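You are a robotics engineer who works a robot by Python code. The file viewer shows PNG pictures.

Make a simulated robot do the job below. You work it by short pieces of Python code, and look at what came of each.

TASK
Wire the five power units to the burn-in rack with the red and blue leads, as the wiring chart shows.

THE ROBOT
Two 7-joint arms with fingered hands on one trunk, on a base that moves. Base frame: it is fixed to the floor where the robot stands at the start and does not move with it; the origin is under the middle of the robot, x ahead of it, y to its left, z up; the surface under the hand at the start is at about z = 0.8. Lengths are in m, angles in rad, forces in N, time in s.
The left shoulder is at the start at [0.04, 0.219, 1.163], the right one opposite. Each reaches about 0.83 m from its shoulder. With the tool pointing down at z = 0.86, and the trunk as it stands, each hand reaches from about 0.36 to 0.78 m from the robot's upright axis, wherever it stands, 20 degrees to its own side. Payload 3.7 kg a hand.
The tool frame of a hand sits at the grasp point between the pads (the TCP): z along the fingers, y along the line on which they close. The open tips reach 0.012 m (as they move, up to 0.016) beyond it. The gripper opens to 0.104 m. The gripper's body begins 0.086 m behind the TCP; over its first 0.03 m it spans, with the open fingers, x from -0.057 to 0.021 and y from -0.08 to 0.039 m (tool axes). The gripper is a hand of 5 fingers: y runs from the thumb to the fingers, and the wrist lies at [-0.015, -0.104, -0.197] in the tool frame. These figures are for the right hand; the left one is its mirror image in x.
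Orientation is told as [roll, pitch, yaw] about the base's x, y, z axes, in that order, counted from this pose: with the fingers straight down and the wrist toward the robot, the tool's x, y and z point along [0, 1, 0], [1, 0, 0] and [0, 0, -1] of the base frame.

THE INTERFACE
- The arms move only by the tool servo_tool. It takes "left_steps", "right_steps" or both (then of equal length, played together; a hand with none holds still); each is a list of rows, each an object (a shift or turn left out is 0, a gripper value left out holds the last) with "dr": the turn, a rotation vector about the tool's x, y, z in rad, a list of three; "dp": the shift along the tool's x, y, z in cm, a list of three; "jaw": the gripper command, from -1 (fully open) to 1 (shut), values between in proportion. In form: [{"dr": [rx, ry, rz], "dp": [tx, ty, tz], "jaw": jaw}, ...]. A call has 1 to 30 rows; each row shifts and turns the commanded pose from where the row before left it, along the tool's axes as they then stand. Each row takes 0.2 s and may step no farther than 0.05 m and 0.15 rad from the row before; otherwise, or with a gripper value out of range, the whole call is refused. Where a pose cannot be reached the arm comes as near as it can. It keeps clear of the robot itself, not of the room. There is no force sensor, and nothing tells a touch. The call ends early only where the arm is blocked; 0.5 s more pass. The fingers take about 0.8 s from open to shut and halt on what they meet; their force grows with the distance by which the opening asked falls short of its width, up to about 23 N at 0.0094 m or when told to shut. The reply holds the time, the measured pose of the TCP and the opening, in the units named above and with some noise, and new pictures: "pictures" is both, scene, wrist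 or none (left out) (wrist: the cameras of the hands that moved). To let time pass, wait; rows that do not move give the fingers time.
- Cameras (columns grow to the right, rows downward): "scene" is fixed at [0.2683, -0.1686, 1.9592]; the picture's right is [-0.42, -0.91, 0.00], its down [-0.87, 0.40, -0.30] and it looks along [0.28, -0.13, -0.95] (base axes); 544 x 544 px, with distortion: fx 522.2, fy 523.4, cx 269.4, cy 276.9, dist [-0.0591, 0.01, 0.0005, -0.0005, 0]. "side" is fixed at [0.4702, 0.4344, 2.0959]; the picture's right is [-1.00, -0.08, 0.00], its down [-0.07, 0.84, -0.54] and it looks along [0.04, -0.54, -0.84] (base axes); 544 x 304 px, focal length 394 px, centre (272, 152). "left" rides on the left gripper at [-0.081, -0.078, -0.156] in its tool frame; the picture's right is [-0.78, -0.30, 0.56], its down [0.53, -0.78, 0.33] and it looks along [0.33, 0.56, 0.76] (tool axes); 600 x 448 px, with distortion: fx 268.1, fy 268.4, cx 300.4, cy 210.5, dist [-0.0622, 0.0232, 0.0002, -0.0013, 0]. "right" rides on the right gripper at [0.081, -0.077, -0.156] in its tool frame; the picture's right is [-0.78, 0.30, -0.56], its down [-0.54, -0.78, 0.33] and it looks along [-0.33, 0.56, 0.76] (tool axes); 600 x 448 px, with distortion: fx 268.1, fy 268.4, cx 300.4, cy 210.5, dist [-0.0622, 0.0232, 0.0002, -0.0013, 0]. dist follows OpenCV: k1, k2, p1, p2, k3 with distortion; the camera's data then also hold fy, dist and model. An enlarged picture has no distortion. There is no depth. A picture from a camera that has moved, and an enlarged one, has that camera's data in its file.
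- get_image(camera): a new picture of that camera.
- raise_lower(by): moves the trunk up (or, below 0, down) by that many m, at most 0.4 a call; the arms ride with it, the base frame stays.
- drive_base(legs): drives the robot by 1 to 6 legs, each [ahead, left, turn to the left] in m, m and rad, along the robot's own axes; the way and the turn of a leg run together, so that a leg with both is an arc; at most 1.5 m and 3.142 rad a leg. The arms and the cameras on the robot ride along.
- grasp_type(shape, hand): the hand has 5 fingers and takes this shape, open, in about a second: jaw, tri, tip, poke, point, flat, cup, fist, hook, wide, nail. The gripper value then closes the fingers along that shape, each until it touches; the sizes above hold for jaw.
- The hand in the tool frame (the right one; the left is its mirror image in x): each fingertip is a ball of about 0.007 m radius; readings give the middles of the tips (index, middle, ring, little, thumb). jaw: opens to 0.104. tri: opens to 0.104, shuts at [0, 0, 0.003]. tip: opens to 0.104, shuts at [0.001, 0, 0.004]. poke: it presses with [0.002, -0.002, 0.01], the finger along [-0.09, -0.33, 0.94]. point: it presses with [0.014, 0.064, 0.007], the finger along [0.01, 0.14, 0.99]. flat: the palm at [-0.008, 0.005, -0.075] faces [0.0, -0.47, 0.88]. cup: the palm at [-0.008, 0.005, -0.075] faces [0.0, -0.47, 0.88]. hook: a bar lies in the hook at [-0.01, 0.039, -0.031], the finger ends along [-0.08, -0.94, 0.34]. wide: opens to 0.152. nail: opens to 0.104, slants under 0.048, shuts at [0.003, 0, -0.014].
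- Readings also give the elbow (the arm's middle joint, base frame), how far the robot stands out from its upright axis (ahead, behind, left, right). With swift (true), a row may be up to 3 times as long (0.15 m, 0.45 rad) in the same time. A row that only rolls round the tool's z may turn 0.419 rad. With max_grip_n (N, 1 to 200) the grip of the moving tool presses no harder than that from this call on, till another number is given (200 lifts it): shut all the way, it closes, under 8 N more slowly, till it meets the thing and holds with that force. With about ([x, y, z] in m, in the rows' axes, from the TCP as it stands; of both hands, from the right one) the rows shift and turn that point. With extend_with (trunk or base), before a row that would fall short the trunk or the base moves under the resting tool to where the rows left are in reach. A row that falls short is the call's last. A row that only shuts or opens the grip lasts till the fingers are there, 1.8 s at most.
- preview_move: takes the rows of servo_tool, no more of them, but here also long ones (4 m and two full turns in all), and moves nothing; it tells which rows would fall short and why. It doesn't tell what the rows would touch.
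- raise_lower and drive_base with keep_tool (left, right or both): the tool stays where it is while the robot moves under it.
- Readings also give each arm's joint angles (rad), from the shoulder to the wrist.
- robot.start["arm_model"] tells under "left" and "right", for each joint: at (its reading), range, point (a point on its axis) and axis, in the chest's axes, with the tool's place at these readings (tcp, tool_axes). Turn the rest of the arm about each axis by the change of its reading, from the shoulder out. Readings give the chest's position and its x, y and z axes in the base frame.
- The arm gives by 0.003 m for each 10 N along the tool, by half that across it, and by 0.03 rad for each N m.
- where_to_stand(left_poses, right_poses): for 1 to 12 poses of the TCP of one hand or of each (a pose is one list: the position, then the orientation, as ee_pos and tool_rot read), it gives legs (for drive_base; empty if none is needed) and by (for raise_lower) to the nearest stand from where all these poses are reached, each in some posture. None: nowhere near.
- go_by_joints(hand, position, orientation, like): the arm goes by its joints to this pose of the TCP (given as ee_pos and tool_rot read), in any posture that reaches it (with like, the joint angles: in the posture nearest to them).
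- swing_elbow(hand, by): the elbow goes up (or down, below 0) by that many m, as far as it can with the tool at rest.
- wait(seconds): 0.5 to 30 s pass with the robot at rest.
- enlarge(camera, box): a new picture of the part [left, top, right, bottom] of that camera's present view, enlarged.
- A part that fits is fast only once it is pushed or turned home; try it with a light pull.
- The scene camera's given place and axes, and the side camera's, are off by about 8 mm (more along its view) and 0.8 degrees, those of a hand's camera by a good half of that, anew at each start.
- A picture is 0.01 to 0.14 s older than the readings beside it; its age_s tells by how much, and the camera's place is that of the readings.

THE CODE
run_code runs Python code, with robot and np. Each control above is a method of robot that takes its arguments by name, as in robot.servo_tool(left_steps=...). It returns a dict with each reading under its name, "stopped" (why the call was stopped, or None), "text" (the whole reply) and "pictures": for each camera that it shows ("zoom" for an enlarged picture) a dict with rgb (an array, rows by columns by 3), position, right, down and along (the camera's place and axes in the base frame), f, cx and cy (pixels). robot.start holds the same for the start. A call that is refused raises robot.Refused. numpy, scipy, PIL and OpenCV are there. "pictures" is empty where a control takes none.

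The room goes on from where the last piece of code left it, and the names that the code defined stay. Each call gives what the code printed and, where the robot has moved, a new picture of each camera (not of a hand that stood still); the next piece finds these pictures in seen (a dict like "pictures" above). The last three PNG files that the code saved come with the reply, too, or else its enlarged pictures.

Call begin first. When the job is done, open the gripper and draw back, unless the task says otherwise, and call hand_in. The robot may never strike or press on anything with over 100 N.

Request:
begin()

```text
The code runs in /workdir/runs/start0.
time_s: 0.0
left_ee_pos: [0.4242, -0.0563, 1.2368]
left_tool_rot: [0.001, 0.002, 0.001]
left_finger_gap: 0.1034
left_shape: jaw
left_fingertips: [[-0.0054, 0.0581, 0.0034], [0.0109, 0.0589, 0.0045], [0.0279, 0.0605, 0.0003], [0.0432, 0.0568, -0.0188], [-0.0001, -0.0585, 0.002]]
left_joint angles: [2.227, 0.143, -1.422, 1.543, 1.578, -1.721, 1.401]
left_elbow: [0.2878, 0.2439, 1.3573]
right_ee_pos: [0.3451, -0.3511, 1.2047]
right_tool_rot: [0.002, 0.0, -0.001]
right_finger_gap: 0.1036
right_shape: jaw
right_fingertips: [[0.0068, 0.0582, 0.0023], [-0.0114, 0.059, 0.004], [-0.0278, 0.0593, -0.0009], [-0.0432, 0.0564, -0.0183], [0.0002, -0.0593, 0.0013]]
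right_joint angles: [0.122, 1.815, 0.651, 2.077, -1.332, 1.567, -2.499]
right_elbow: [0.0438, -0.5241, 1.2521]
trunk travel left (down, up): [-0.4, 0.071]
robot x, y, heading: [-0.0007, -0.0027, 0.003]
stands out: [0.499, 0.344, 0.302, 0.6]
chest position: [0.0018, -0.0027, 1.1624]
chest axes: [[1.0, 0.0, -0.0011], [0.0, 1.0, 0.002], [0.0011, -0.002, 1.0]]
at 0 s; pictures: scene, right, left, side
```

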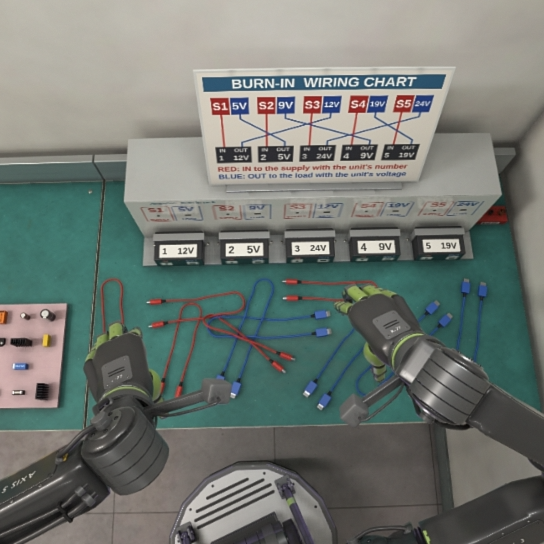

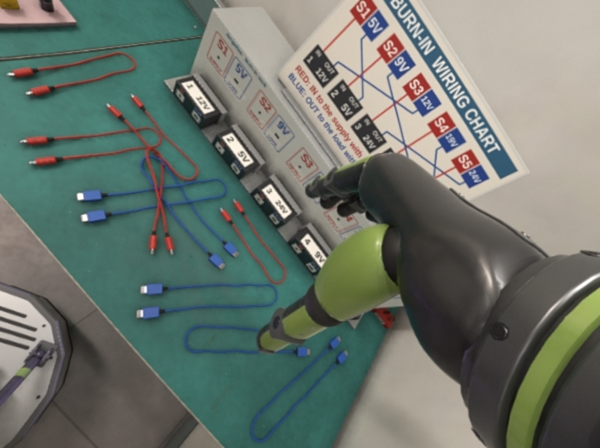

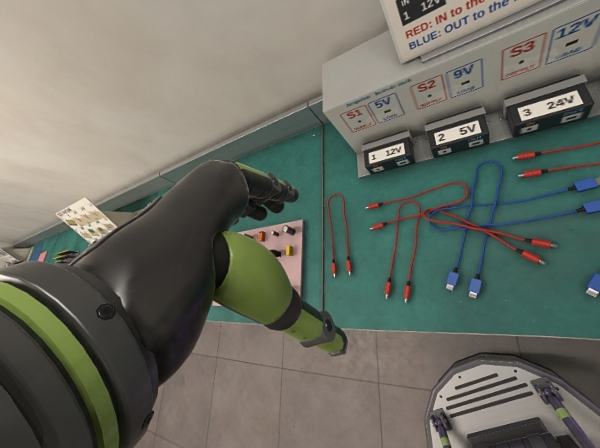

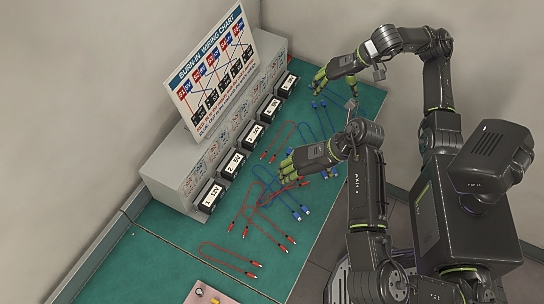

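```python
import json
print(robot.start.keys())
print(json.dumps(robot.start['arm_model'],default=str)[:4000])
for k,v in robot.start['pictures'].items():
    print(k,{a:b for a,b in v.items() if a!='rgb'})
from PIL import Image
def sv(r,name):
    Image.fromarray(r['pictures']['zoom']['rgb']).save(name)
r=robot.enlarge(camera='scene',box=[180,50,470,200]); sv(r,'a.png'); print({a:b for a,b in r['pictures']['zoom'].items() if a!='rgb'}, r['pictures']['zoom']['rgb'].shape)
r=robot.enlarge(camera='scene',box=[120,180,320,300]); sv(r,'b.png')
r=robot.enlarge(camera='scene',box=[80,250,360,430]); sv(r,'c.png')
```

```text
dict_keys(['stopped', 'text', 'time_s', 'left_ee_pos', 'left_tool_rot', 'left_finger_gap', 'left_shape', 'left_fingertips', 'left_joint angles', 'left_elbow', 'right_ee_pos', 'right_tool_rot', 'right_finger_gap', 'right_shape', 'right_fingertips', 'right_joint angles', 'right_elbow', 'trunk travel left (down, up)', 'robot x, y, heading', 'stands out', 'chest position', 'chest axes', 'pictures', 'arm_model'])
{"left": {"at": [2.22774, 0.14294, -1.42244, 1.54287, 1.57778, -1.72072, 1.40167], "range": [[-1.15192, 2.96706], [-0.40143, 2.56563], [-2.56563, 2.56563], [0.03491, 2.51327], [-2.86234, 2.86234], [-2.00713, 2.00713], [-3.00197, 3.00197]], "point": [[0.0388, 0.1529, 0.0003], [0.0388, 0.2215, 0.0002], [0.1133, 0.2351, 0.0578], [0.2876, 0.2474, 0.1962], [0.3072, 0.1596, 0.229], [0.3158, -0.0344, 0.2732], [0.3489, -0.0345, 0.2293]], "axis": [[0.0, -1.0, 0.002], [-0.6116, 0.0016, 0.7912], [-0.7831, -0.1436, -0.6051], [0.6215, -0.1479, -0.7693], [-0.0429, 0.9741, -0.2219], [-0.7865, -0.1699, -0.5937], [-0.6028, 0.0018, 0.7979]], "slides": [false, false, false, false, false, false, false], "tcp": [0.4205, -0.0498, 0.0761], "tool_axes": [[-0.0001, 1.0, -0.0023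], [1.0, 0.0001, 0.0012], [0.0012, -0.0023, -1.0]]}, "right": {"at": [0.1227, 1.81584, 0.65171, 2.07729, -1.33134, 1.56765, -2.49844], "range": [[-1.15192, 2.96706], [-0.40143, 2.56563], [-2.56563, 2.56563], [0.03491, 2.51327], [-2.86234, 2.86234], [-2.00713, 2.00713], [-3.00197, 3.00197]], "point": [[0.0388, -0.1483, 0.0009], [0.0388, -0.2168, 0.0011], [0.0359, -0.3091, 0.0242], [0.0436, -0.5214, 0.0917], [0.1101, -0.4807, 0.1473], [0.2377, -0.3612, 0.2426], [0.2709, -0.3613, 0.1987]], "axis": [[0.0, -1.0, 0.002], [-0.9924, -0.0002, -0.1234], [-0.0299, -0.9697, 0.2426], [-0.6971, 0.1942, 0.6902], [0.641, 0.6002, 0.4784], [-0.4775, 0.7998, -0.3638], [0.603, -0.0028, -0.7978]], "slides": [false, false, false, false, false, false, false], "tcp": [0.3424, -0.3468, 0.0455], "tool_axes": [[0.0011, 1.0, -0.0027], [1.0, -0.0011, 0.0014], [0.0014, -0.0027, -1.0]]}}
scene {'position': array([ 0.2683, -0.1686,  1.9592]), 'right': array([-0.4181, -0.9084,  0.    ]), 'down': array([-0.8652,  0.3982, -0.3048]), 'along': array([ 0.2768, -0.1274, -0.9524]), 'f': 522.2, 'cx': 269.4, 'cy': 276.9, 'fy': 523.4, 'dist': array([-0.0591,  0.01  ,  0.0005, -0.0005,  0.    ]), 'model': 'radial', 'age_s': 0.099}
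right {'position': array([ 0.2681, -0.2709,  1.3614]), 'right': array([ 0.2959, -0.7765,  0.5564]), 'down': array([-0.7777, -0.534 , -0.3317]), 'along': array([ 0.5547, -0.3346, -0.7619]), 'f': 268.1, 'cx': 300.4, 'cy': 210.5, 'fy': 268.4, 'dist': array([-0.0622,  0.0232,  0.0002, -0.0013,  0.    ]), 'model': 'radial', 'age_s': 0.037}
left {'position': array([ 0.3467, -0.1367,  1.3906]), 'right': array([-0.2971, -0.7757, -0.5567]), 'down': array([-0.7761,  0.5358, -0.3324]), 'along': array([ 0.5562,  0.3333, -0.7613]), 'f': 268.1, 'cx': 300.4, 'cy': 210.5, 'fy': 268.4, 'dist': array([-0.0622,  0.0232,  0.0002, -0.0013,  0.    ]), 'model': 'radial', 'age_s': 0.023}
side {'position': array([0.4702, 0.4344, 2.0959]), 'right': array([-0.997 , -0.0774,  0.    ]), 'down': array([-0.0651,  0.8383, -0.5413]), 'along': array([ 0.0419, -0.5397, -0.8408]), 'f': 394.3, 'cx': 272.0, 'cy': 152.0, 'age_s': 0.09}
{'position': array([ 0.2683, -0.1686,  1.9592]), 'right': array([-0.4181, -0.9084,  0.    ]), 'down': array([-0.8652,  0.3982, -0.3048]), 'along': array([ 0.2768, -0.1274, -0.9524]), 'f': 961.5, 'cx': 166.6, 'cy': 527.2, 'age_s': 0.099} (544, 544, 3)
at 0 s; pictures: a.png, b.png, c.png
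```

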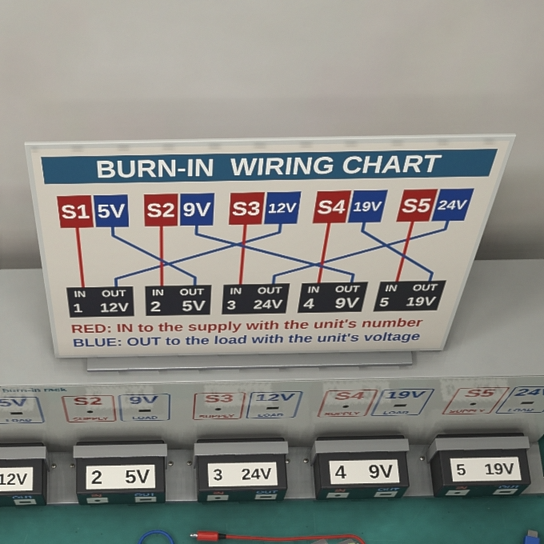

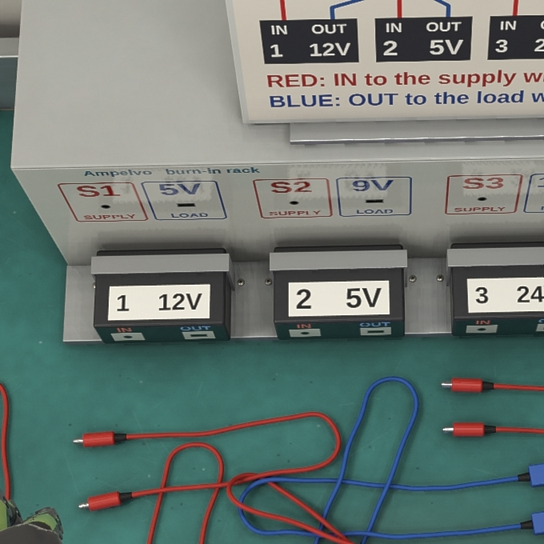

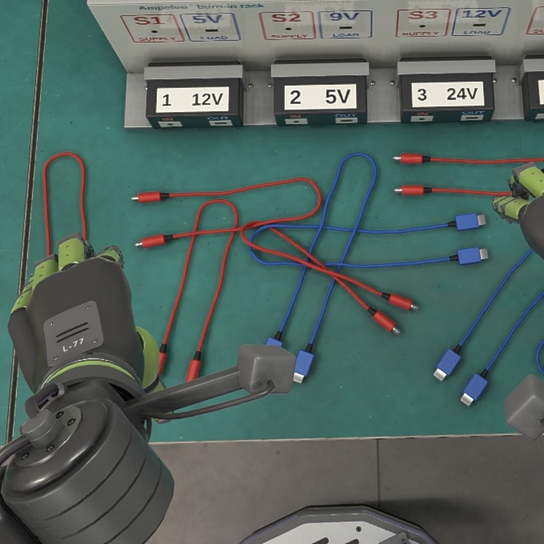

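```python
r=robot.enlarge(camera='left',box=[330,60,480,210]); sv(r,'a.png')
r=robot.enlarge(camera='left',box=[420,200,560,320]); sv(r,'b.png')
r=robot.enlarge(camera='right',box=[60,180,200,330]); sv(r,'c.png')
```

```text
at 0 s; pictures: a.png, b.png, c.png
```

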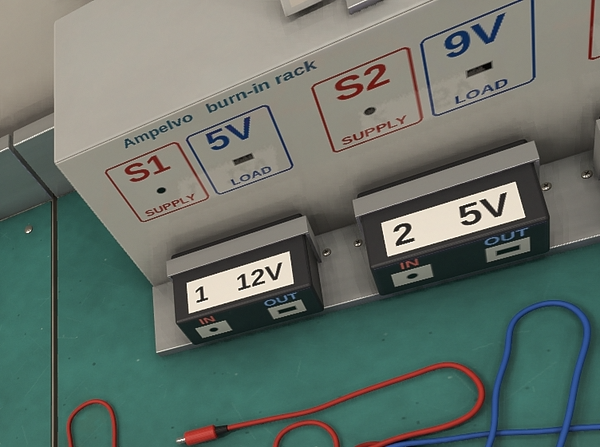

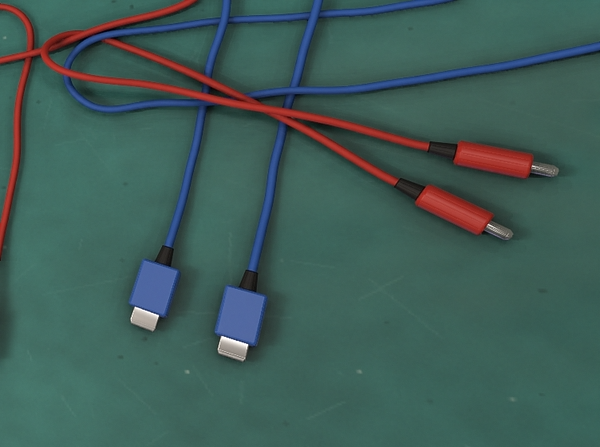

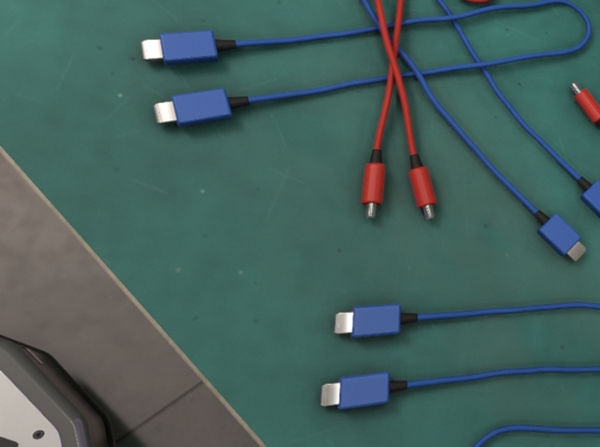

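```python
import time, cv2
from scipy.spatial.transform import Rotation as Rot
from scipy.optimize import least_squares
np.set_printoptions(precision=4,suppress=True,linewidth=160)
R0=np.array([[0,1,0],[1,0,0],[0,0,-1.]]).T
def rpy2R(r): return Rot.from_euler('xyz',r).as_matrix()@R0
def R2rpy(R): return Rot.from_matrix(R@R0.T).as_euler('xyz')
def camK(c):
    K=np.array([[c['f'],0,c['cx']],[0,c.get('fy',c['f']),c['cy']],[0,0,1.]])
    d=np.array(c.get('dist',np.zeros(5)),float)
    return K,d
def camR(c):
    M=np.array([c['right'],c['down'],c['along']],float).T
    u,s,v=np.linalg.svd(M); return u@v
def proj(c,P):
    P=np.atleast_2d(np.array(P,float)); K,d=camK(c)
    Q=(P-c['position'])@camR(c)
    uv,_=cv2.projectPoints(Q,np.zeros(3),np.zeros(3),K,d); return uv.reshape(-1,2)
def ray(c,uv):
    K,d=camK(c)
    n=cv2.undistortPoints(np.array(uv,float).reshape(-1,1,2),K,d).reshape(-1,2)
    v=np.c_[n,np.ones(len(n))]@camR(c).T
    return v/np.linalg.norm(v,axis=1)[:,None]
def onz(c,uv,z):
    v=ray(c,uv); t=(z-c['position'][2])/v[:,2]; return c['position']+v*t[:,None]
def tri(obs):
    A=np.zeros((3,3));b=np.zeros(3)
    for c,uv in obs:
        v=ray(c,uv)[0]; M=np.eye(3)-np.outer(v,v); A+=M; b+=M@c['position']
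    P=np.linalg.solve(A,b)
    return P,[float(np.linalg.norm(np.cross(ray(c,uv)[0],P-c['position']))) for c,uv in obs]
S=robot.start['pictures']
for nm,a,b,c_,d in [('S1',(157.5,212.5),(360,123),(222,57),None),('L5',(189,211),(387,113),(235,81),None)]:
    pass
# rough triangulation
print('plug',tri([(S['scene'],(290,358)),(S['left'],(553,246)),(S['right'],(171,251))]))
print('S1',tri([(S['scene'],(156,205.5)),(S['left'],(370,122))]))
for sh in ['tip','nail','tri']:
    r=robot.grasp_type(shape=sh,hand='right'); print(sh,r['right_finger_gap'],r['right_fingertips'])
    for j in [0.0,0.5,0.75,1]:
        r=robot.servo_tool(right_steps=[{'jaw':j}]); print(j,r['right_finger_gap'],r['right_fingertips'])
print(r['text'])
```

```text
plug (array([ 0.413 , -0.287 ,  0.8182]), [0.0026048523318334058, 0.00023207834413578382, 0.002407571154752224])
S1 (array([ 0.8678, -0.1601,  0.8311]), [0.011626599856896451, 0.011626599856896524])
tip 0.103 [[0.0013, 0.0583, 0.0031], [-0.0089, -0.0039, -0.0418], [-0.0251, -0.0079, -0.0498], [-0.0358, -0.009, -0.0556], [0.0002, -0.0593, 0.0013]]
0.0 0.0506 [[0.0005, 0.0329, 0.0042], [-0.0089, -0.004, -0.0467], [-0.0251, -0.0066, -0.0547], [-0.0354, -0.009, -0.0628], [0.0002, -0.0334, 0.0033]]
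0.5 0.0243 [[0.0001, 0.0196, 0.0038], [-0.0089, -0.004, -0.0467], [-0.0249, -0.0072, -0.056], [-0.0373, -0.0082, -0.062], [0.0003, -0.0209, 0.0027]]
0.75 0.011 [[0.0012, 0.0125, 0.0041], [-0.0088, -0.0037, -0.0484], [-0.0249, -0.0072, -0.056], [-0.0356, -0.0086, -0.0626], [-0.0011, -0.0137, 0.0029]]
1 0.0 [[0.0012, 0.0052, 0.0042], [-0.0076, -0.004, -0.0494], [-0.0244, -0.0076, -0.0584], [-0.0355, -0.0087, -0.0648], [-0.0009, -0.0025, 0.0029]]
nail 0.0937 [[-0.0006, 0.0541, 0.0035], [-0.0081, -0.0032, -0.0479], [-0.0248, -0.0067, -0.0557], [-0.0366, -0.0081, -0.063], [-0.0003, -0.0543, 0.0031]]
0.0 0.0527 [[0.0001, 0.0331, -0.0107], [-0.0088, -0.0041, -0.0468], [-0.0248, -0.0068, -0.0551], [-0.0361, -0.0082, -0.0618], [0.0012, -0.0339, -0.011]]
0.5 0.0256 [[0.0023, 0.0198, -0.0127], [-0.0085, -0.0039, -0.0471], [-0.0248, -0.0068, -0.0551], [-0.0361, -0.0082, -0.0618], [0.0031, -0.0209, -0.0143]]
0.75 0.0135 [[0.0029, 0.0134, -0.0145], [-0.0085, -0.0047, -0.048], [-0.0245, -0.0073, -0.0564], [-0.0361, -0.0082, -0.0618], [0.0028, -0.0154, -0.0152]]
1 0.0002 [[0.004, 0.0031, -0.012], [-0.0085, -0.0047, -0.048], [-0.0245, -0.0073, -0.0564], [-0.0361, -0.0082, -0.0618], [0.0021, -0.0067, -0.0147]]
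tri 0.0944 [[0.0074, 0.0508, 0.0038], [-0.0099, 0.0526, 0.0043], [-0.0245, -0.0073, -0.0564], [-0.0361, -0.0082, -0.0618], [0.0006, -0.0555, 0.003]]
0.0 0.0511 [[0.0074, 0.0332, 0.0041], [-0.0089, 0.0337, 0.004], [-0.0251, -0.0077, -0.0549], [-0.0372, -0.0078, -0.0621], [-0.0002, -0.0325, 0.0028]]
0.5 0.0236 [[0.0089, 0.0186, 0.0036], [-0.0092, 0.0203, 0.0039], [-0.0244, -0.0071, -0.0559], [-0.0352, -0.0081, -0.0618], [0.0003, -0.0205, 0.0029]]
0.75 0.0128 [[0.0097, 0.0134, 0.0038], [-0.0084, 0.0131, 0.004], [-0.0244, -0.0071, -0.0559], [-0.0352, -0.0081, -0.0618], [0.0004, -0.0144, 0.0031]]
1 0.0002 [[0.0098, 0.0021, 0.003], [-0.0107, 0.0014, 0.0014], [-0.0249, -0.0079, -0.058], [-0.036, -0.008, -0.0634], [-0.0001, -0.0026, 0.0022]]
time_s: 19.2
left_ee_pos: [0.4241, -0.0558, 1.2368]
left_tool_rot: [0.002, 0.002, 0.001]
left_finger_gap: 0.1034
left_shape: jaw
left_fingertips: [[-0.0054, 0.0581, 0.0034], [0.0109, 0.0589, 0.0045], [0.0279, 0.0605, 0.0003], [0.0432, 0.0568, -0.0188], [-0.0001, -0.0585, 0.002]]
left_joint angles: [2.227, 0.143, -1.422, 1.543, 1.578, -1.723, 1.4]
left_elbow: [0.2878, 0.2439, 1.3573]
right_ee_pos: [0.3435, -0.3504, 1.2068]
right_tool_rot: [0.002, 0.002, -0.001]
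right_finger_gap: 0.0002
right_shape: tri
right_fingertips: [[0.0098, 0.0021, 0.003], [-0.0107, 0.0014, 0.0014], [-0.0249, -0.0079, -0.058], [-0.036, -0.008, -0.0634], [-0.0001, -0.0026, 0.0022]]
right_joint angles: [0.126, 1.82, 0.654, 2.077, -1.325, 1.569, -2.494]
right_elbow: [0.0443, -0.5212, 1.2548]
right joints allow a turn about the tool's z of: [2.094, -0.349]
trunk travel left (down, up): [-0.4, 0.071]
robot x, y, heading: [-0.0007, -0.0027, 0.003]
stands out: [0.499, 0.344, 0.302, 0.599]
chest position: [0.0018, -0.0027, 1.1624]
chest axes: [[1.0, 0.0, -0.001], [0.0, 1.0, 0.002], [0.001, -0.002, 1.0]]
at 19 s; pictures: scene, right, side
```

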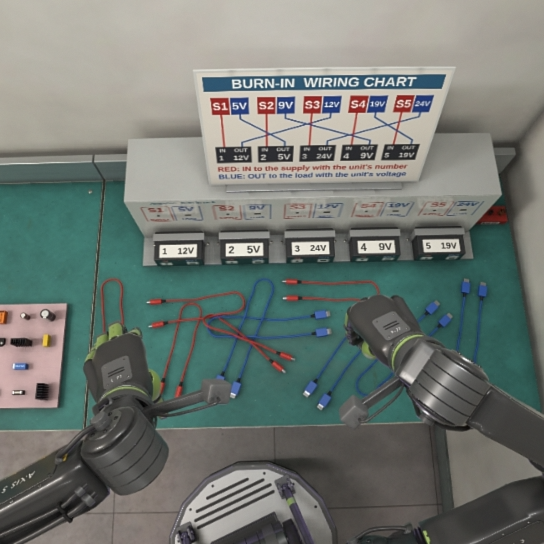

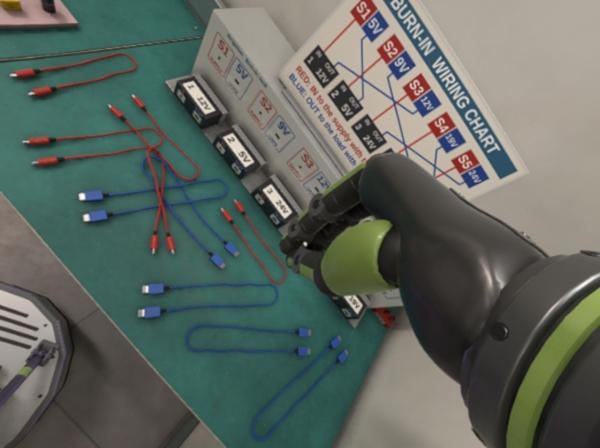

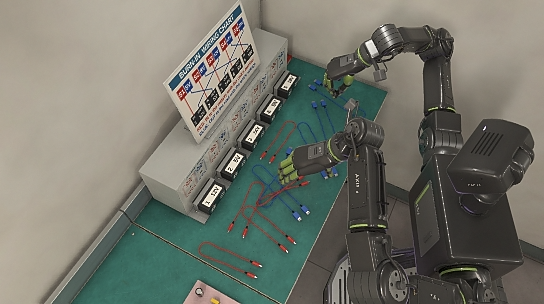

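```python
for i in range(4):
    r=robot.wait(seconds=0.5); print(r['right_ee_pos'],r['right_tool_rot'],r['left_ee_pos'],r['left_tool_rot'])
for i in range(4):
    r=robot.servo_tool(right_steps=[{'dp':[0,0,0]}]); print(r['right_ee_pos'],r['right_tool_rot'])
sc=S['scene']
print('table edge',onz(sc,[(0,431),(430,423)],0.81))
print('wall floor',onz(sc,[(440,430),(452,505)],0.0))
print('table right',onz(sc,[(512,232),(540,390)],0.81))
print('base plate',onz(sc,[(143,266),(472,258)],0.81))
print('rack TL front',tri([(sc,(124,202)),(S['left'],(323,112)),(S['right'],(212,8)),(S['side'],(180,195))]))
print('S1',tri([(sc,(156,216)),(S['left'],(359,124)),(S['right'],(216,59))]))
print('S2',tri([(sc,(228,215)),(S['left'],(428,94)),(S['right'],(260,112))]))
r=robot.enlarge(camera='side',box=[130,0,400,270]); sv(r,'a.png')
r=robot.enlarge(camera='scene',box=[330,180,530,380]); sv(r,'b.png')
```

```text
[0.3435, -0.3504, 1.2068] [0.002, 0.002, -0.001] [0.4241, -0.0558, 1.2368] [0.002, 0.002, 0.001]
[0.3435, -0.3504, 1.2068] [0.002, 0.002, -0.001] [0.4241, -0.0558, 1.2368] [0.002, 0.002, 0.001]
[0.3435, -0.3504, 1.2068] [0.002, 0.002, -0.001] [0.4241, -0.0558, 1.2368] [0.002, 0.002, 0.001]
[0.3435, -0.3504, 1.2068] [0.002, 0.002, -0.001] [0.4241, -0.0558, 1.2368] [0.002, 0.002, 0.001]
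[0.3435, -0.3504, 1.2068] [0.002, 0.002, -0.001]
[0.3435, -0.3504, 1.2068] [0.002, 0.002, -0.001]
[0.3435, -0.3504, 1.2068] [0.002, 0.002, -0.001]
[0.3435, -0.3504, 1.2068] [0.002, 0.002, -0.001]
table edge [[ 0.5293  0.3487  0.81  ]
 [ 0.161  -0.4978  0.81  ]]
wall floor [[ 0.048  -0.751   0.    ]
 [-0.1927 -0.6629  0.    ]]
table right [[ 0.461  -0.9009  0.81  ]
 [ 0.1169 -0.7543  0.81  ]]
base plate [[ 0.7499 -0.0656  0.81  ]
 [ 0.4449 -0.7763  0.81  ]]
rack TL front (array([ 0.8031, -0.0946,  1.0084]), [0.006915807074635673, 0.003749830626526866, 0.0034636639952211066, 0.011683022437847607])
S1 (array([ 0.7959, -0.1423,  0.9249]), [0.0015378908142882105, 0.003011390128501711, 0.0016014830436186956])
S2 (array([ 0.7254, -0.2809,  0.9464]), [0.0014414844600991262, 0.00197018820468192, 0.0008381809058406686])
at 24 s; pictures: scene, side, a.png, b.png
```

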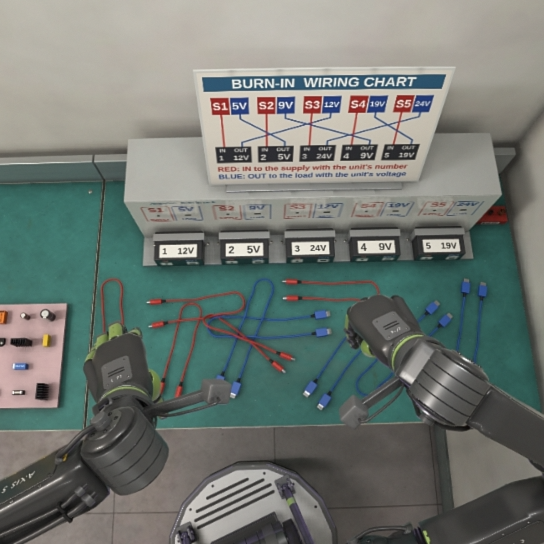

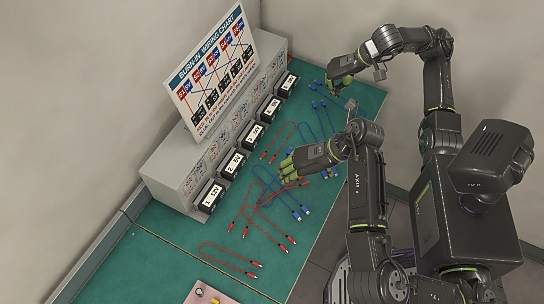

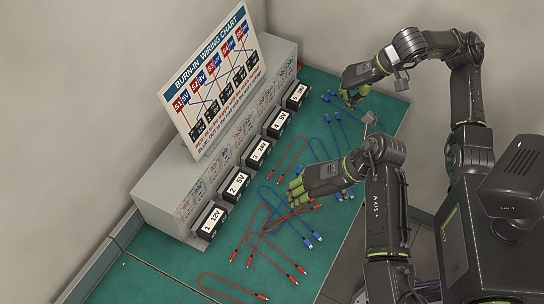

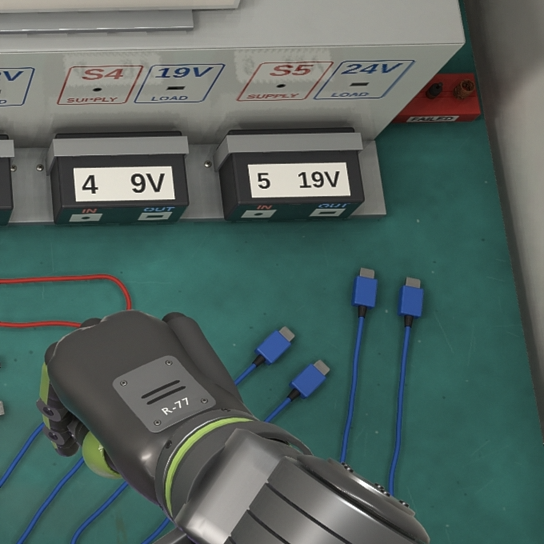

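```python
AM=robot.start['arm_model']
ANG=np.radians(-23.4)
def setB(a):
    global B,ANG
    ANG=a; B=Rot.from_euler('z',a).as_matrix()
setB(ANG)
def toB(p): return np.array(p,float)@B
def frB(p): return np.array(p,float)@B.T
ST={}
def upd(r):
    global ST
    if 'left_ee_pos' in r: ST=r
    if r.get('stopped'): print('STOPPED:',r['stopped'])
    return r
upd(robot.wait(seconds=0.5))
def pose(h): return np.array(ST[h+'_ee_pos']),rpy2R(ST[h+'_tool_rot'])
def fk(h,q,allpts=False):
    m=AM[h]; R=np.eye(3); t=np.zeros(3); pts=[]; axs=[]
    for i in range(7):
        a=np.array(m['axis'][i]); a=a/np.linalg.norm(a); p=np.array(m['point'][i])
        pts.append(R@p+t); axs.append(R@a)
        Ri=Rot.from_rotvec(a*(q[i]-m['at'][i])).as_matrix()
        t=R@(p-Ri@p)+t; R=R@Ri
    P=R@np.array(m['tcp'])+t; RR=R@np.array(m['tool_axes']).T
    return (P,RR,np.array(pts),np.array(axs)) if allpts else (P,RR)
def chest(): return np.array(ST['chest position']),np.array(ST['chest axes']).T
def ik(h,p,R,q0,ch=None,it=60,margin=0.05):
    cp,cR=ch or chest(); p=cR.T@(p-cp); R=cR.T@R
    rg=np.array(AM[h]['range']); q=np.array(q0,float)
    for k in range(it):
        P,RR,pts,axs=fk(h,q,True)
        e=np.r_[p-P,0.3*Rot.from_matrix(R@RR.T).as_rotvec()]
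        if np.linalg.norm(e)<2e-4: break
        J=np.vstack([np.cross(axs,P-pts).T,0.3*axs.T])
        dq=J.T@np.linalg.solve(J@J.T+1e-4*np.eye(6),e)
        n=np.abs(dq).max()
        if n>0.4: dq*=0.4/n
        q=np.clip(q+dq,rg[:,0]+margin,rg[:,1]-margin)
    return q,np.linalg.norm(e),cp+pts@cR.T
def rows_to(p0,R0_,p1,R1,step=0.04,astep=0.13,n=None):
    rv=Rot.from_matrix(R0_.T@R1).as_rotvec()
    if n is None: n=int(max(1,np.ceil(np.linalg.norm(p1-p0)/step),np.ceil(np.linalg.norm(rv)/astep)))
    rows=[];R=R0_
    for i in range(n):
        rows.append({'dp':[float(x) for x in 100*R.T@(p1-p0)/n],'dr':[float(x) for x in rv/n]})
        R=R@Rot.from_rotvec(rv/n).as_matrix()
    return rows
def play(h,rows,**kw):
    for i in range(0,len(rows),30):
        r=upd(robot.servo_tool(**{h+'_steps':rows[i:i+30]},**kw))
        if r.get('stopped'): return r
    return r
def move(h,p=None,R=None,step=0.04,astep=0.13,**kw):
    p0,R0_=pose(h)
    p=p0 if p is None else np.array(p,float); R=R0_ if R is None else R
    return play(h,rows_to(p0,R0_,p,R,step,astep),**kw)
def RB(yaw,th=0,h='right',roll=0):
    # plug direction (tool +x for right, -x for left) has bench heading yaw (deg); fingers lean forward by th
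    d=np.array([np.cos(np.radians(yaw)),np.sin(np.radians(yaw)),0]); up=np.array([0,0,1.]); t=np.radians(th)
    f=d*np.cos(t)+up*np.sin(t); z=d*np.sin(t)-up*np.cos(t)
    x=f if h=='right' else -f
    M=np.array([x,np.cross(z,x),z]).T
    M=Rot.from_rotvec(d*np.radians(roll)).as_matrix()@M
    return B@M
def status():
    for h in ['left','right']:
        p,R=pose(h); print(h,'B',toB(p),'z',toB(R[:,2]).round(2),'x',toB(R[:,0]).round(2),'gap',ST[h+'_finger_gap'],ST[h+'_shape'],'elb',toB(ST[h+'_elbow']).round(3),'q',np.array(ST[h+'_joint angles']).round(2))
    b=ST['robot x, y, heading']; print('base B',toB([b[0],b[1],0])[:2],'head',round(np.degrees(b[2]-ANG),1),'chest z',ST['chest position'][2],'t',ST['time_s'])
status()
for h in ['left','right']:
    P,RR=fk(h,ST[h+'_joint angles']); cp,cR=chest(); print(cp+cR@P-pose(h)[0])
print('base front',toB(tri([(sc,(250,462)),(S['left'],(490,354))])[0]))
print(toB(onz(sc,[(250,462),(190,500),(335,530)],0.25)))
```

```text
left B [0.4114 0.1172 1.2368] z [-0.  0. -1.] x [-0.4   0.92  0.  ] gap 0.1034 jaw elb [0.167 0.338 1.357] q [ 2.23  0.14 -1.42  1.54  1.58 -1.72  1.4 ]
right B [ 0.4544 -0.1852  1.2068] z [-0.  0. -1.] x [-0.4   0.92  0.  ] gap 0.0002 tri elb [ 0.248 -0.461  1.255] q [ 0.13  1.82  0.65  2.08 -1.32  1.57 -2.49]
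base B [ 0.0004 -0.0028] head 23.6 chest z 1.1624 t 25.0
[-0.0019  0.0036  0.0009]
[-0.0004  0.0021  0.0019]
base front [ 0.2439  0.0314 -0.2076]
[[ 0.2592  0.0132  0.25  ]
 [ 0.152   0.198   0.25  ]
 [ 0.057  -0.2402  0.25  ]]
at 25 s; pictures: scene, side
```

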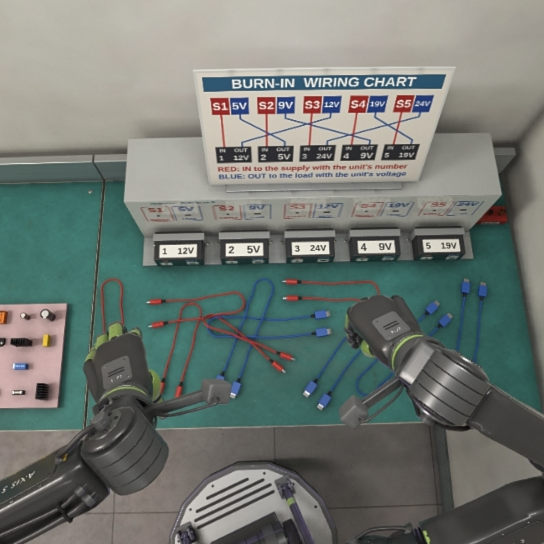

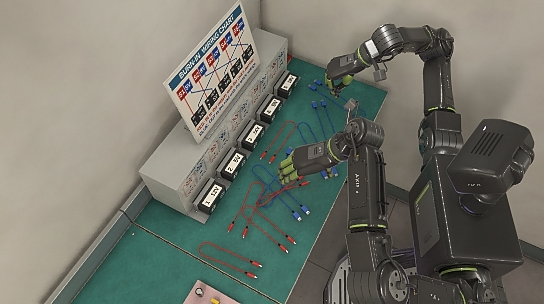

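```python
SZ={'scene':(544,544),'side':(544,304),'left':(600,448),'right':(600,448)}
def zoom(cam,box):
    r=robot.enlarge(camera=cam,box=[int(round(x)) for x in box]); z=dict(r['pictures']['zoom']); z['cam']=cam; return z
def img(cam):
    r=robot.get_image(camera=cam); z=dict(r['pictures'][cam]); z['cam']=cam; return z
def tiles(cam,k=2):
    W,H=SZ[cam]; out=[]
    for j in range(k):
        for i in range(k):
            out.append(zoom(cam,[W*i/k,H*j/k,W*(i+1)/k,H*(j+1)/k]))
    return out
VIEWS=[]
def snap(h,k=3):
    v={'cam':h,'tiles':tiles(h,k),'full':img(h)}
    if h in('left','right'): v['pose']=pose(h)
    VIEWS.append(v); return v
upd(robot.grasp_type(shape='nail',hand='left')); upd(robot.grasp_type(shape='nail',hand='right'))
upd(robot.servo_tool(left_steps=[{'jaw':0.6}],right_steps=[{'jaw':0.6}]))
t0=time.time()
snap('left'); snap('right'); print(time.time()-t0)
for t in VIEWS[0]['tiles']: print(t['f'],t['cx'],t['cy'],t['rgb'].shape,t['position'],t['along'])
for (n,l,z,yaw,th) in [(0.42,0.2,1.1,-70,0),(0.45,0.15,1.03,-40,10),(0.42,0.3,1.05,-95,0)]:
    move('left',frB([n,l,z]),RB(yaw,th,'left')); snap('left'); status()
def montage(ims,name,cols=2):
    h=max(i.shape[0] for i in ims); w=max(i.shape[1] for i in ims); rows=(len(ims)+cols-1)//cols
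    M=np.zeros((rows*h,cols*w,3),np.uint8)
    for k,i in enumerate(ims): M[k//cols*h:k//cols*h+i.shape[0],k%cols*w:k%cols*w+i.shape[1]]=i
    Image.fromarray(M).save(name)
montage([v['full']['rgb'] for v in VIEWS[2:4]],'a.png')
```

```text
15.61349606513977
763.0 888.0 623.3 (447, 600, 3) [ 0.3456 -0.1359  1.3935] [ 0.5533  0.337  -0.7617]
764.7 299.9 622.4 (447, 600, 3) [ 0.3456 -0.1359  1.3935] [ 0.5533  0.337  -0.7617]
754.6 -284.1 620.6 (447, 600, 3) [ 0.3456 -0.1359  1.3935] [ 0.5533  0.337  -0.7617]
762.9 887.6 183.7 (447, 600, 3) [ 0.3456 -0.1359  1.3935] [ 0.5533  0.337  -0.7617]
788.1 300.5 182.9 (447, 600, 3) [ 0.3456 -0.1359  1.3935] [ 0.5533  0.337  -0.7617]
753.4 -282.7 184.0 (447, 600, 3) [ 0.3456 -0.1359  1.3935] [ 0.5533  0.337  -0.7617]
762.1 887.5 -254.8 (447, 600, 3) [ 0.3456 -0.1359  1.3935] [ 0.5533  0.337  -0.7617]
758.2 299.7 -251.7 (447, 600, 3) [ 0.3456 -0.1359  1.3935] [ 0.5533  0.337  -0.7617]
756.1 -285.5 -252.7 (447, 600, 3) [ 0.3456 -0.1359  1.3935] [ 0.5533  0.337  -0.7617]
left B [0.4194 0.2006 1.0997] z [ 0.    0.01 -1.  ] x [-0.34  0.94  0.  ] gap 0.0202 nail elb [0.156 0.427 1.284] q [ 1.98  0.41 -1.58  1.88  1.33 -1.51  1.42]
right B [ 0.454  -0.1861  1.2057] z [-0.  0. -1.] x [-0.4   0.92  0.  ] gap 0.0205 nail elb [ 0.248 -0.463  1.254] q [ 0.13  1.82  0.65  2.07 -1.32  1.57 -2.5 ]
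base B [ 0.0004 -0.0028] head 23.6 chest z 1.1606 t 31.6
left B [0.4516 0.1497 1.0323] z [ 0.14 -0.12 -0.98] x [-0.75  0.63 -0.18] gap 0.0202 nail elb [0.218 0.367 1.25 ] q [ 1.86  0.16 -1.67  1.79  1.19 -1.64  2.14]
right B [ 0.4543 -0.1856  1.2057] z [-0.  0. -1.] x [-0.4   0.92  0.  ] gap 0.0205 nail elb [ 0.25  -0.463  1.254] q [ 0.13  1.82  0.66  2.08 -1.32  1.57 -2.5 ]
base B [ 0.0004 -0.0028] head 23.6 chest z 1.1623 t 33.1
left B [0.4197 0.3016 1.0488] z [-0. -0. -1.] x [ 0.09  1.   -0.  ] gap 0.0202 nail elb [0.079 0.497 1.229] q [ 1.85  0.78 -1.65  1.89  1.4  -1.1   0.7 ]
right B [ 0.4542 -0.184   1.2061] z [-0.  0. -1.] x [-0.4   0.92  0.  ] gap 0.0205 nail elb [ 0.249 -0.463  1.254] q [ 0.13  1.81  0.65  2.08 -1.33  1.57 -2.5 ]
base B [ 0.0004 -0.0028] head 23.6 chest z 1.1629 t 35.2
at 35 s; pictures: scene, right, left, side, a.png
```

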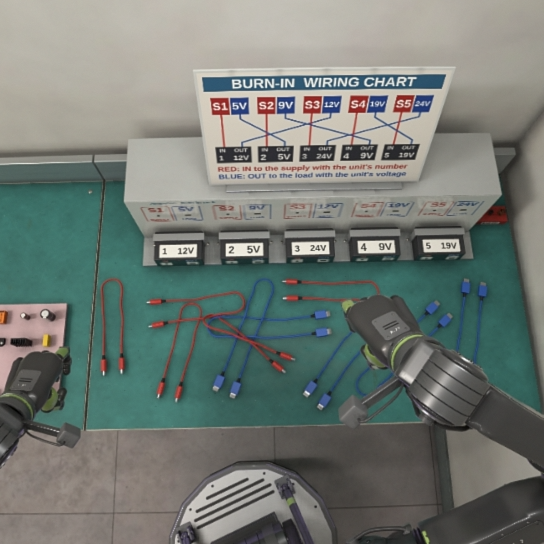

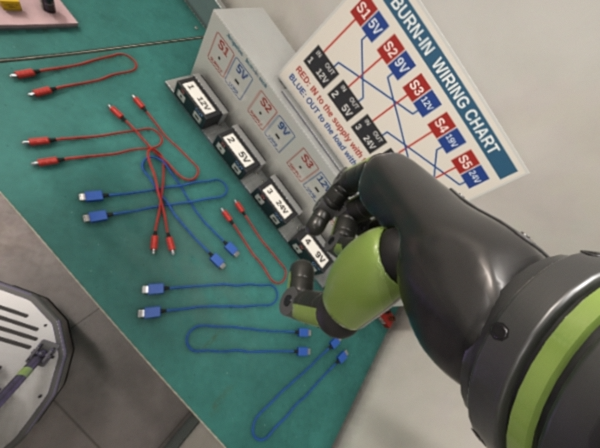

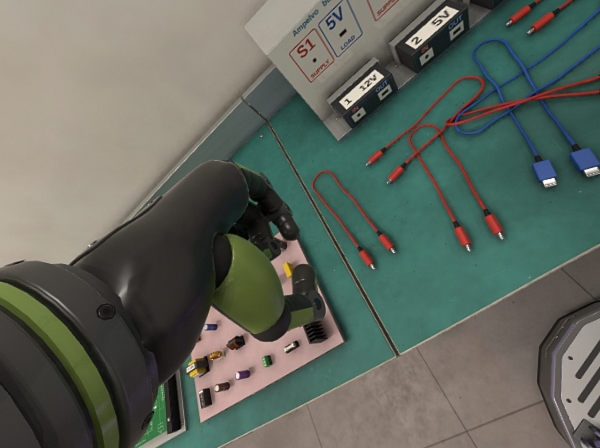

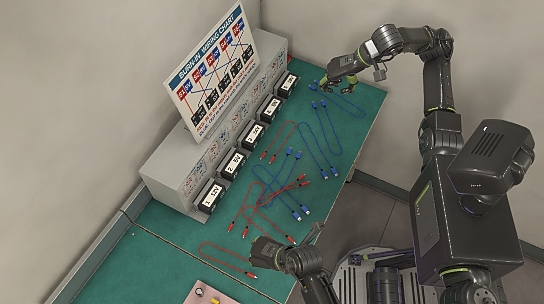

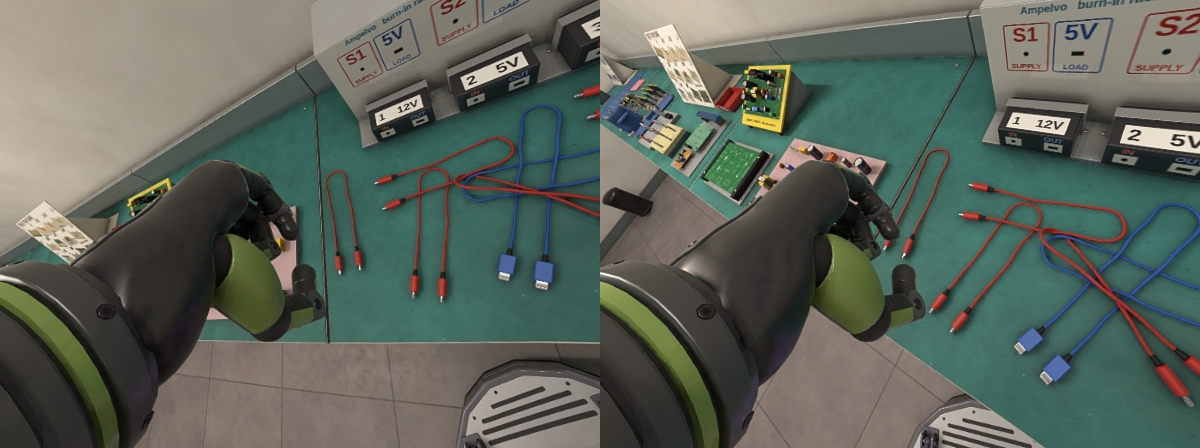

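```python
k0=len(VIEWS)
for (n,l,z,yaw,th) in [(0.45,-0.33,1.1,95,0),(0.48,-0.40,1.03,70,0),(0.48,-0.2,1.03,60,10),(0.5,-0.05,1.03,30,10),(0.55,-0.2,1.05,0,25),(0.42,-0.1,1.03,85,0)]:
    r=move('right',frB([n,l,z]),RB(yaw,th,'right')); snap('right'); status()
    if r.get('stopped'): break
montage([v['full']['rgb'] for v in VIEWS[k0:k0+4]],'a.png')
```

```text
left B [0.419  0.3016 1.0496] z [ 0. -0. -1.] x [ 0.09  1.   -0.  ] gap 0.0202 nail elb [0.079 0.501 1.229] q [ 1.85  0.78 -1.65  1.89  1.4  -1.1   0.7 ]
right B [ 0.4513 -0.3308  1.1006] z [ 0. -0. -1.] x [-0.08  1.   -0.  ] gap 0.0205 nail elb [ 0.227 -0.462  1.053] q [-0.21  1.16  1.17  2.21 -1.83  2.   -2.69]
base B [ 0.0004 -0.0028] head 23.6 chest z 1.1625 t 36.8
left B [0.4188 0.301  1.0497] z [ 0. -0. -1.] x [ 0.09  1.   -0.  ] gap 0.0202 nail elb [0.078 0.501 1.234] q [ 1.87  0.78 -1.67  1.89  1.41 -1.09  0.7 ]
right B [ 0.4797 -0.4     1.0292] z [-0.  0. -1.] x [0.34 0.94 0.  ] gap 0.0205 nail elb [ 0.168 -0.478  1.046] q [-0.63  1.06  1.25  2.16 -2.14  1.77 -2.48]
base B [ 0.0004 -0.0028] head 23.6 chest z 1.1627 t 38.1
left B [0.4188 0.3012 1.0495] z [-0. -0. -1.] x [ 0.09  1.   -0.  ] gap 0.0202 nail elb [0.078 0.501 1.234] q [ 1.87  0.78 -1.67  1.89  1.41 -1.09  0.7 ]
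right B [ 0.4794 -0.1996  1.0306] z [ 0.09  0.15 -0.99] x [0.49 0.86 0.17] gap 0.0205 nail elb [ 0.272 -0.464  1.176] q [-0.57  1.61  0.83  2.45 -2.02  1.71 -1.34]
base B [ 0.0004 -0.0028] head 23.6 chest z 1.1627 t 40.3
left B [0.4185 0.3019 1.0494] z [ 0. -0. -1.] x [ 0.09  1.   -0.  ] gap 0.0202 nail elb [0.075 0.499 1.234] q [ 1.87  0.78 -1.67  1.9   1.4  -1.09  0.71]
right B [ 0.4998 -0.0499  1.0289] z [ 0.15  0.09 -0.98] x [0.85 0.49 0.17] gap 0.0205 nail elb [ 0.388 -0.259  1.322] q [-0.88  2.51  0.94  2.06 -1.58  1.7  -0.4 ]
base B [ 0.0004 -0.0028] head 23.6 chest z 1.164 t 42.5
left B [0.4189 0.3012 1.0497] z [ 0. -0. -1.] x [ 0.09  1.   -0.  ] gap 0.0202 nail elb [0.076 0.499 1.229] q [ 1.87  0.78 -1.67  1.89  1.41 -1.09  0.7 ]
right B [ 0.552  -0.2     1.0506] z [ 0.42 -0.   -0.91] x [0.91 0.   0.42] gap 0.0205 nail elb [ 0.344 -0.354  1.318] q [-0.64  2.24  0.62  2.07 -1.71  1.75 -0.13]
base B [ 0.0004 -0.0028] head 23.6 chest z 1.1626 t 44.0
left B [0.4187 0.3018 1.0494] z [ 0. -0. -1.] x [ 0.09  1.   -0.  ] gap 0.0202 nail elb [0.077 0.5   1.23 ] q [ 1.87  0.78 -1.67  1.89  1.41 -1.09  0.7 ]
right B [ 0.4479 -0.1197  1.0356] z [ 0.08  0.06 -1.  ] x [0.38 0.92 0.08] gap 0.0205 nail elb [ 0.317 -0.382  1.322] q [-0.48  2.15  0.65  2.51 -1.84  1.5  -0.98]
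base B [ 0.0004 -0.0028] head 23.6 chest z 1.1624 t 46.4
at 46 s; pictures: scene, right, side, a.png
```

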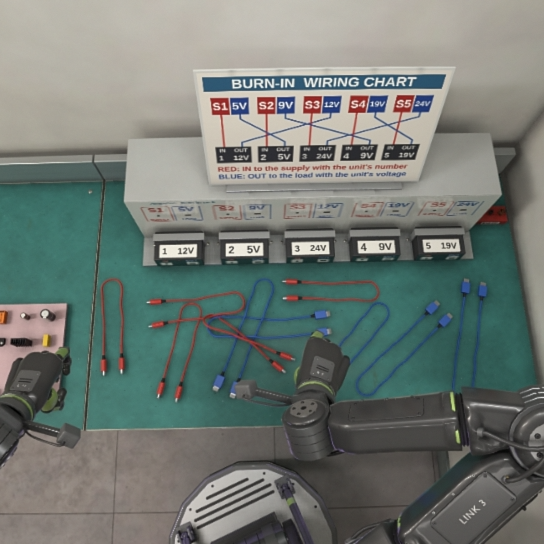

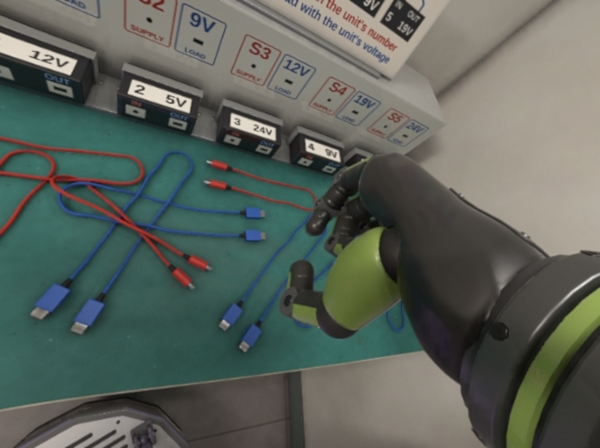

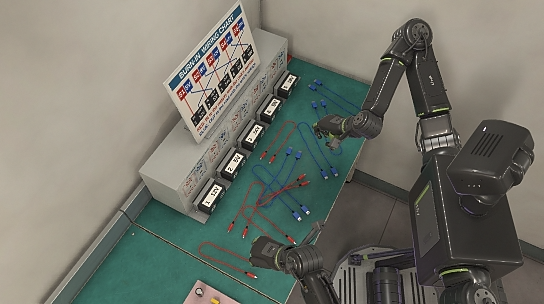

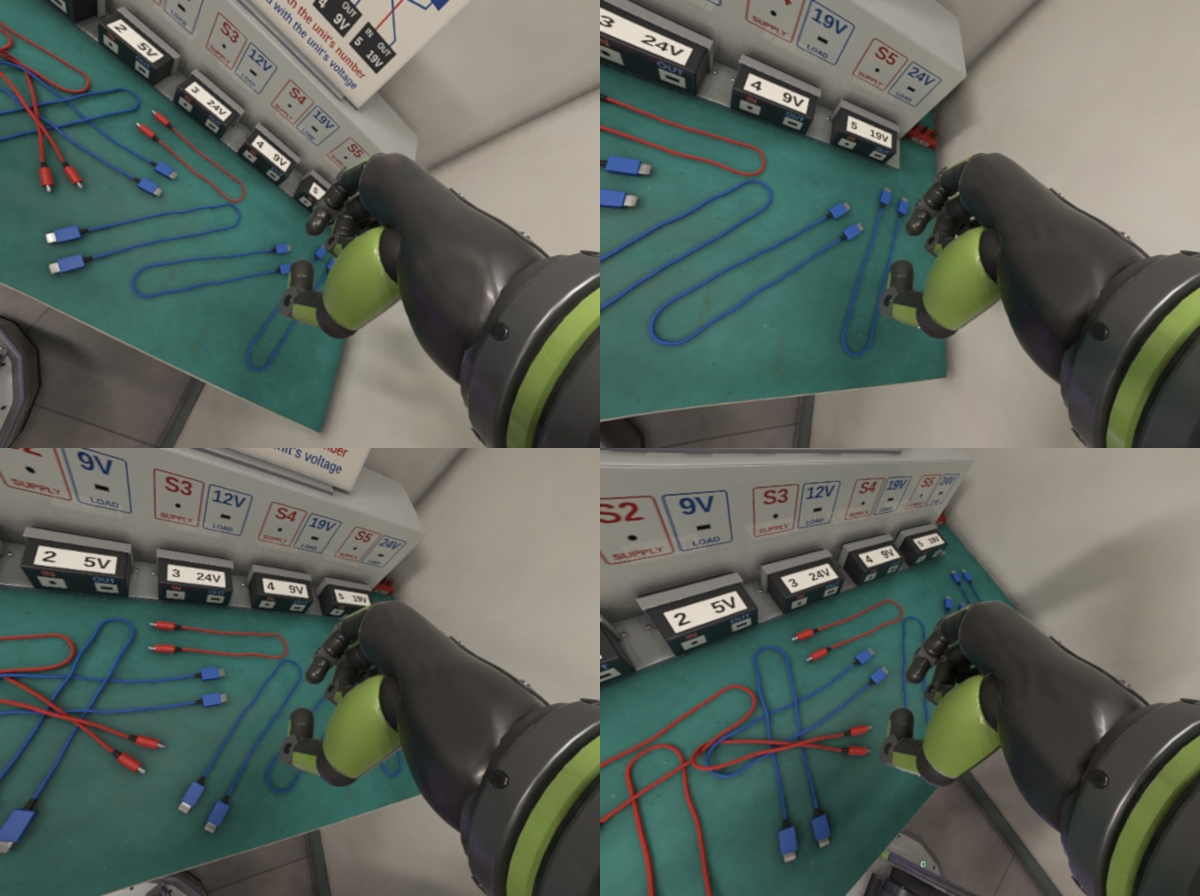

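```python
print(r['text'][:600]); print([k for k in r.keys()])
snap('scene',3); snap('side',3)
sift=cv2.SIFT_create(nfeatures=1500,contrastThreshold=0.02)
def feats(v):
    N=[];D=[]
    for t in v['tiles']:
        g=cv2.cvtColor(t['rgb'],cv2.COLOR_RGB2GRAY)
        kp,de=sift.detectAndCompute(g,None)
        if de is None: continue
        uv=np.array([k.pt for k in kp])
        N.append(np.c_[(uv[:,0]-t['cx'])/t['f'],(uv[:,1]-t['cy'])/t['f']]); D.append(de)
    v['N']=np.vstack(N); v['D']=np.vstack(D); v['C']=np.array(v['tiles'][0]['position']); v['R']=camR(v['tiles'][0])
for v in VIEWS: feats(v)
print([(v['cam'],len(v['N'])) for v in VIEWS])
bf=cv2.BFMatcher()
def tri2(Ca,va,Cb,vb):
    w=Ca-Cb; a=(va*va).sum(1); b=(va*vb).sum(1); c=(vb*vb).sum(1); d=va@w; e=vb@w
    den=a*c-b*b; s=(b*e-c*d)/den; t=(a*e-b*d)/den
    Pa=Ca+va*s[:,None]; Pb=Cb+vb*t[:,None]
    return (Pa+Pb)/2,np.linalg.norm(Pa-Pb,axis=1),s,t
PAIRS=[]
for i in range(len(VIEWS)):
    for j in range(i+1,len(VIEWS)):
        a,b=VIEWS[i],VIEWS[j]
        m=bf.knnMatch(a['D'],b['D'],k=2)
        g=np.array([(x.queryIdx,x.trainIdx) for x,y in m if x.distance<0.8*y.distance])
        if len(g)==0: continue
        va=np.c_[a['N'][g[:,0]],np.ones(len(g))]@a['R'].T; vb=np.c_[b['N'][g[:,1]],np.ones(len(g))]@b['R'].T
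        P,d,s,t=tri2(a['C'],va,b['C'],vb); Pb=toB(P)
        ok=(d<0.025)&(s>0.2)&(t>0.2)&(Pb[:,2]>0.77)&(Pb[:,2]<1.3)&(Pb[:,0]>0.33)&(Pb[:,0]<0.95)&(np.abs(Pb[:,1])<0.7)&~((Pb[:,2]>0.88)&(Pb[:,0]<0.69))
        if ok.sum()>8: PAIRS.append((i,j,g[ok]))
print([(i,j,len(g)) for i,j,g in PAIRS])
```

```text
time_s: 46.4
left_ee_pos: [0.5041, 0.1107, 1.0494]
left_tool_rot: [-0.004, -0.002, -0.497]
left_finger_gap: 0.0202
left_shape: nail
left_fingertips: [[-0.0022, 0.0172, -0.0135], [0.0089, -0.0032, -0.047], [0.0251, -0.0069, -0.0551], [0.036, -0.0081, -0.0618], [-0.0024, -0.0189, -0.015]]
left_joint angles: [1.868, 0.777, -1.669, 1.892, 1.407, -1.087, 0.703]
left_elbow: [0.2694, 0.4282, 1.2297]
right_ee_pos: [0.3635, -0.2877, 1.0356]
right_tool_rot: [0.082, -0.051, -0.801]
right_finger_gap: 0.0205
right_shape: nail
right_fingertips: [[0.0015, 0.0178, -0.014], [-0.0093, -0.0043, -0.0469], [-0.025
['stopped', 'text', 'time_s', 'left_ee_pos', 'left_tool_rot', 'left_finger_gap', 'left_shape', 'left_fingertips', 'left_joint angles', 'left_elbow', 'right_ee_pos', 'right_tool_rot', 'right_finger_gap', 'right_shape', 'right_fingertips', 'right_joint angles', 'right_elbow', 'right hand out of reach, approached as far as the arm can', "right joints allow a turn about the tool's z of", 'trunk travel left (down, up)', 'robot x, y, heading', 'stands out', 'chest position', 'chest axes', 'pictures']
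[('left', 2602), ('right', 4416), ('left', 2110), ('left', 3024), ('left', 1900), ('right', 2948), ('right', 1765), ('right', 2825), ('right', 2578), ('right', 2803), ('right', 3206), ('scene', 4810), ('side', 1838)]
[(0, 1, 112), (0, 2, 207), (0, 3, 149), (0, 4, 57), (0, 5, 42), (0, 6, 23), (0, 7, 82), (0, 8, 80), (0, 9, 37), (0, 10, 100), (0, 11, 136), (0, 12, 42), (1, 2, 67), (1, 3, 76), (1, 4, 33), (1, 5, 189), (1, 6, 27), (1, 7, 150), (1, 8, 113), (1, 9, 103), (1, 10, 205), (1, 11, 350), (1, 12, 46), (2, 3, 385), (2, 4, 267), (2, 5, 9), (2, 7, 38), (2, 8, 43), (2, 9, 16), (2, 10, 75), (2, 11, 39), (2, 12, 14), (3, 4, 218), (3, 5, 20), (3, 7, 37), (3, 8, 41), (3, 10, 56), (3, 11, 51), (4, 5, 9), (4, 7, 19), (4, 8, 25), (4, 9, 11), (4, 10, 34), (4, 11, 16), (5, 6, 214), (5, 7, 390), (5, 8, 34), (5, 9, 239), (5, 10, 287), (5, 11, 43), (5, 12, 10), (6, 7, 37), (6, 9, 18), (6, 11, 37), (7, 8, 153), (7, 9, 362), (7, 10, 492), (7, 11, 60), (7, 12, 18), (8, 9, 130), (8, 10, 344), (8, 11, 59), (8, 12, 40), (9, 10, 273), (9, 11, 63), (9, 12, 25), (10, 11, 54), (10, 12, 20), (11, 12, 119)]
at 46 s; pictures: 177_zoom.png, 178_zoom.png, 179_zoom.png
```

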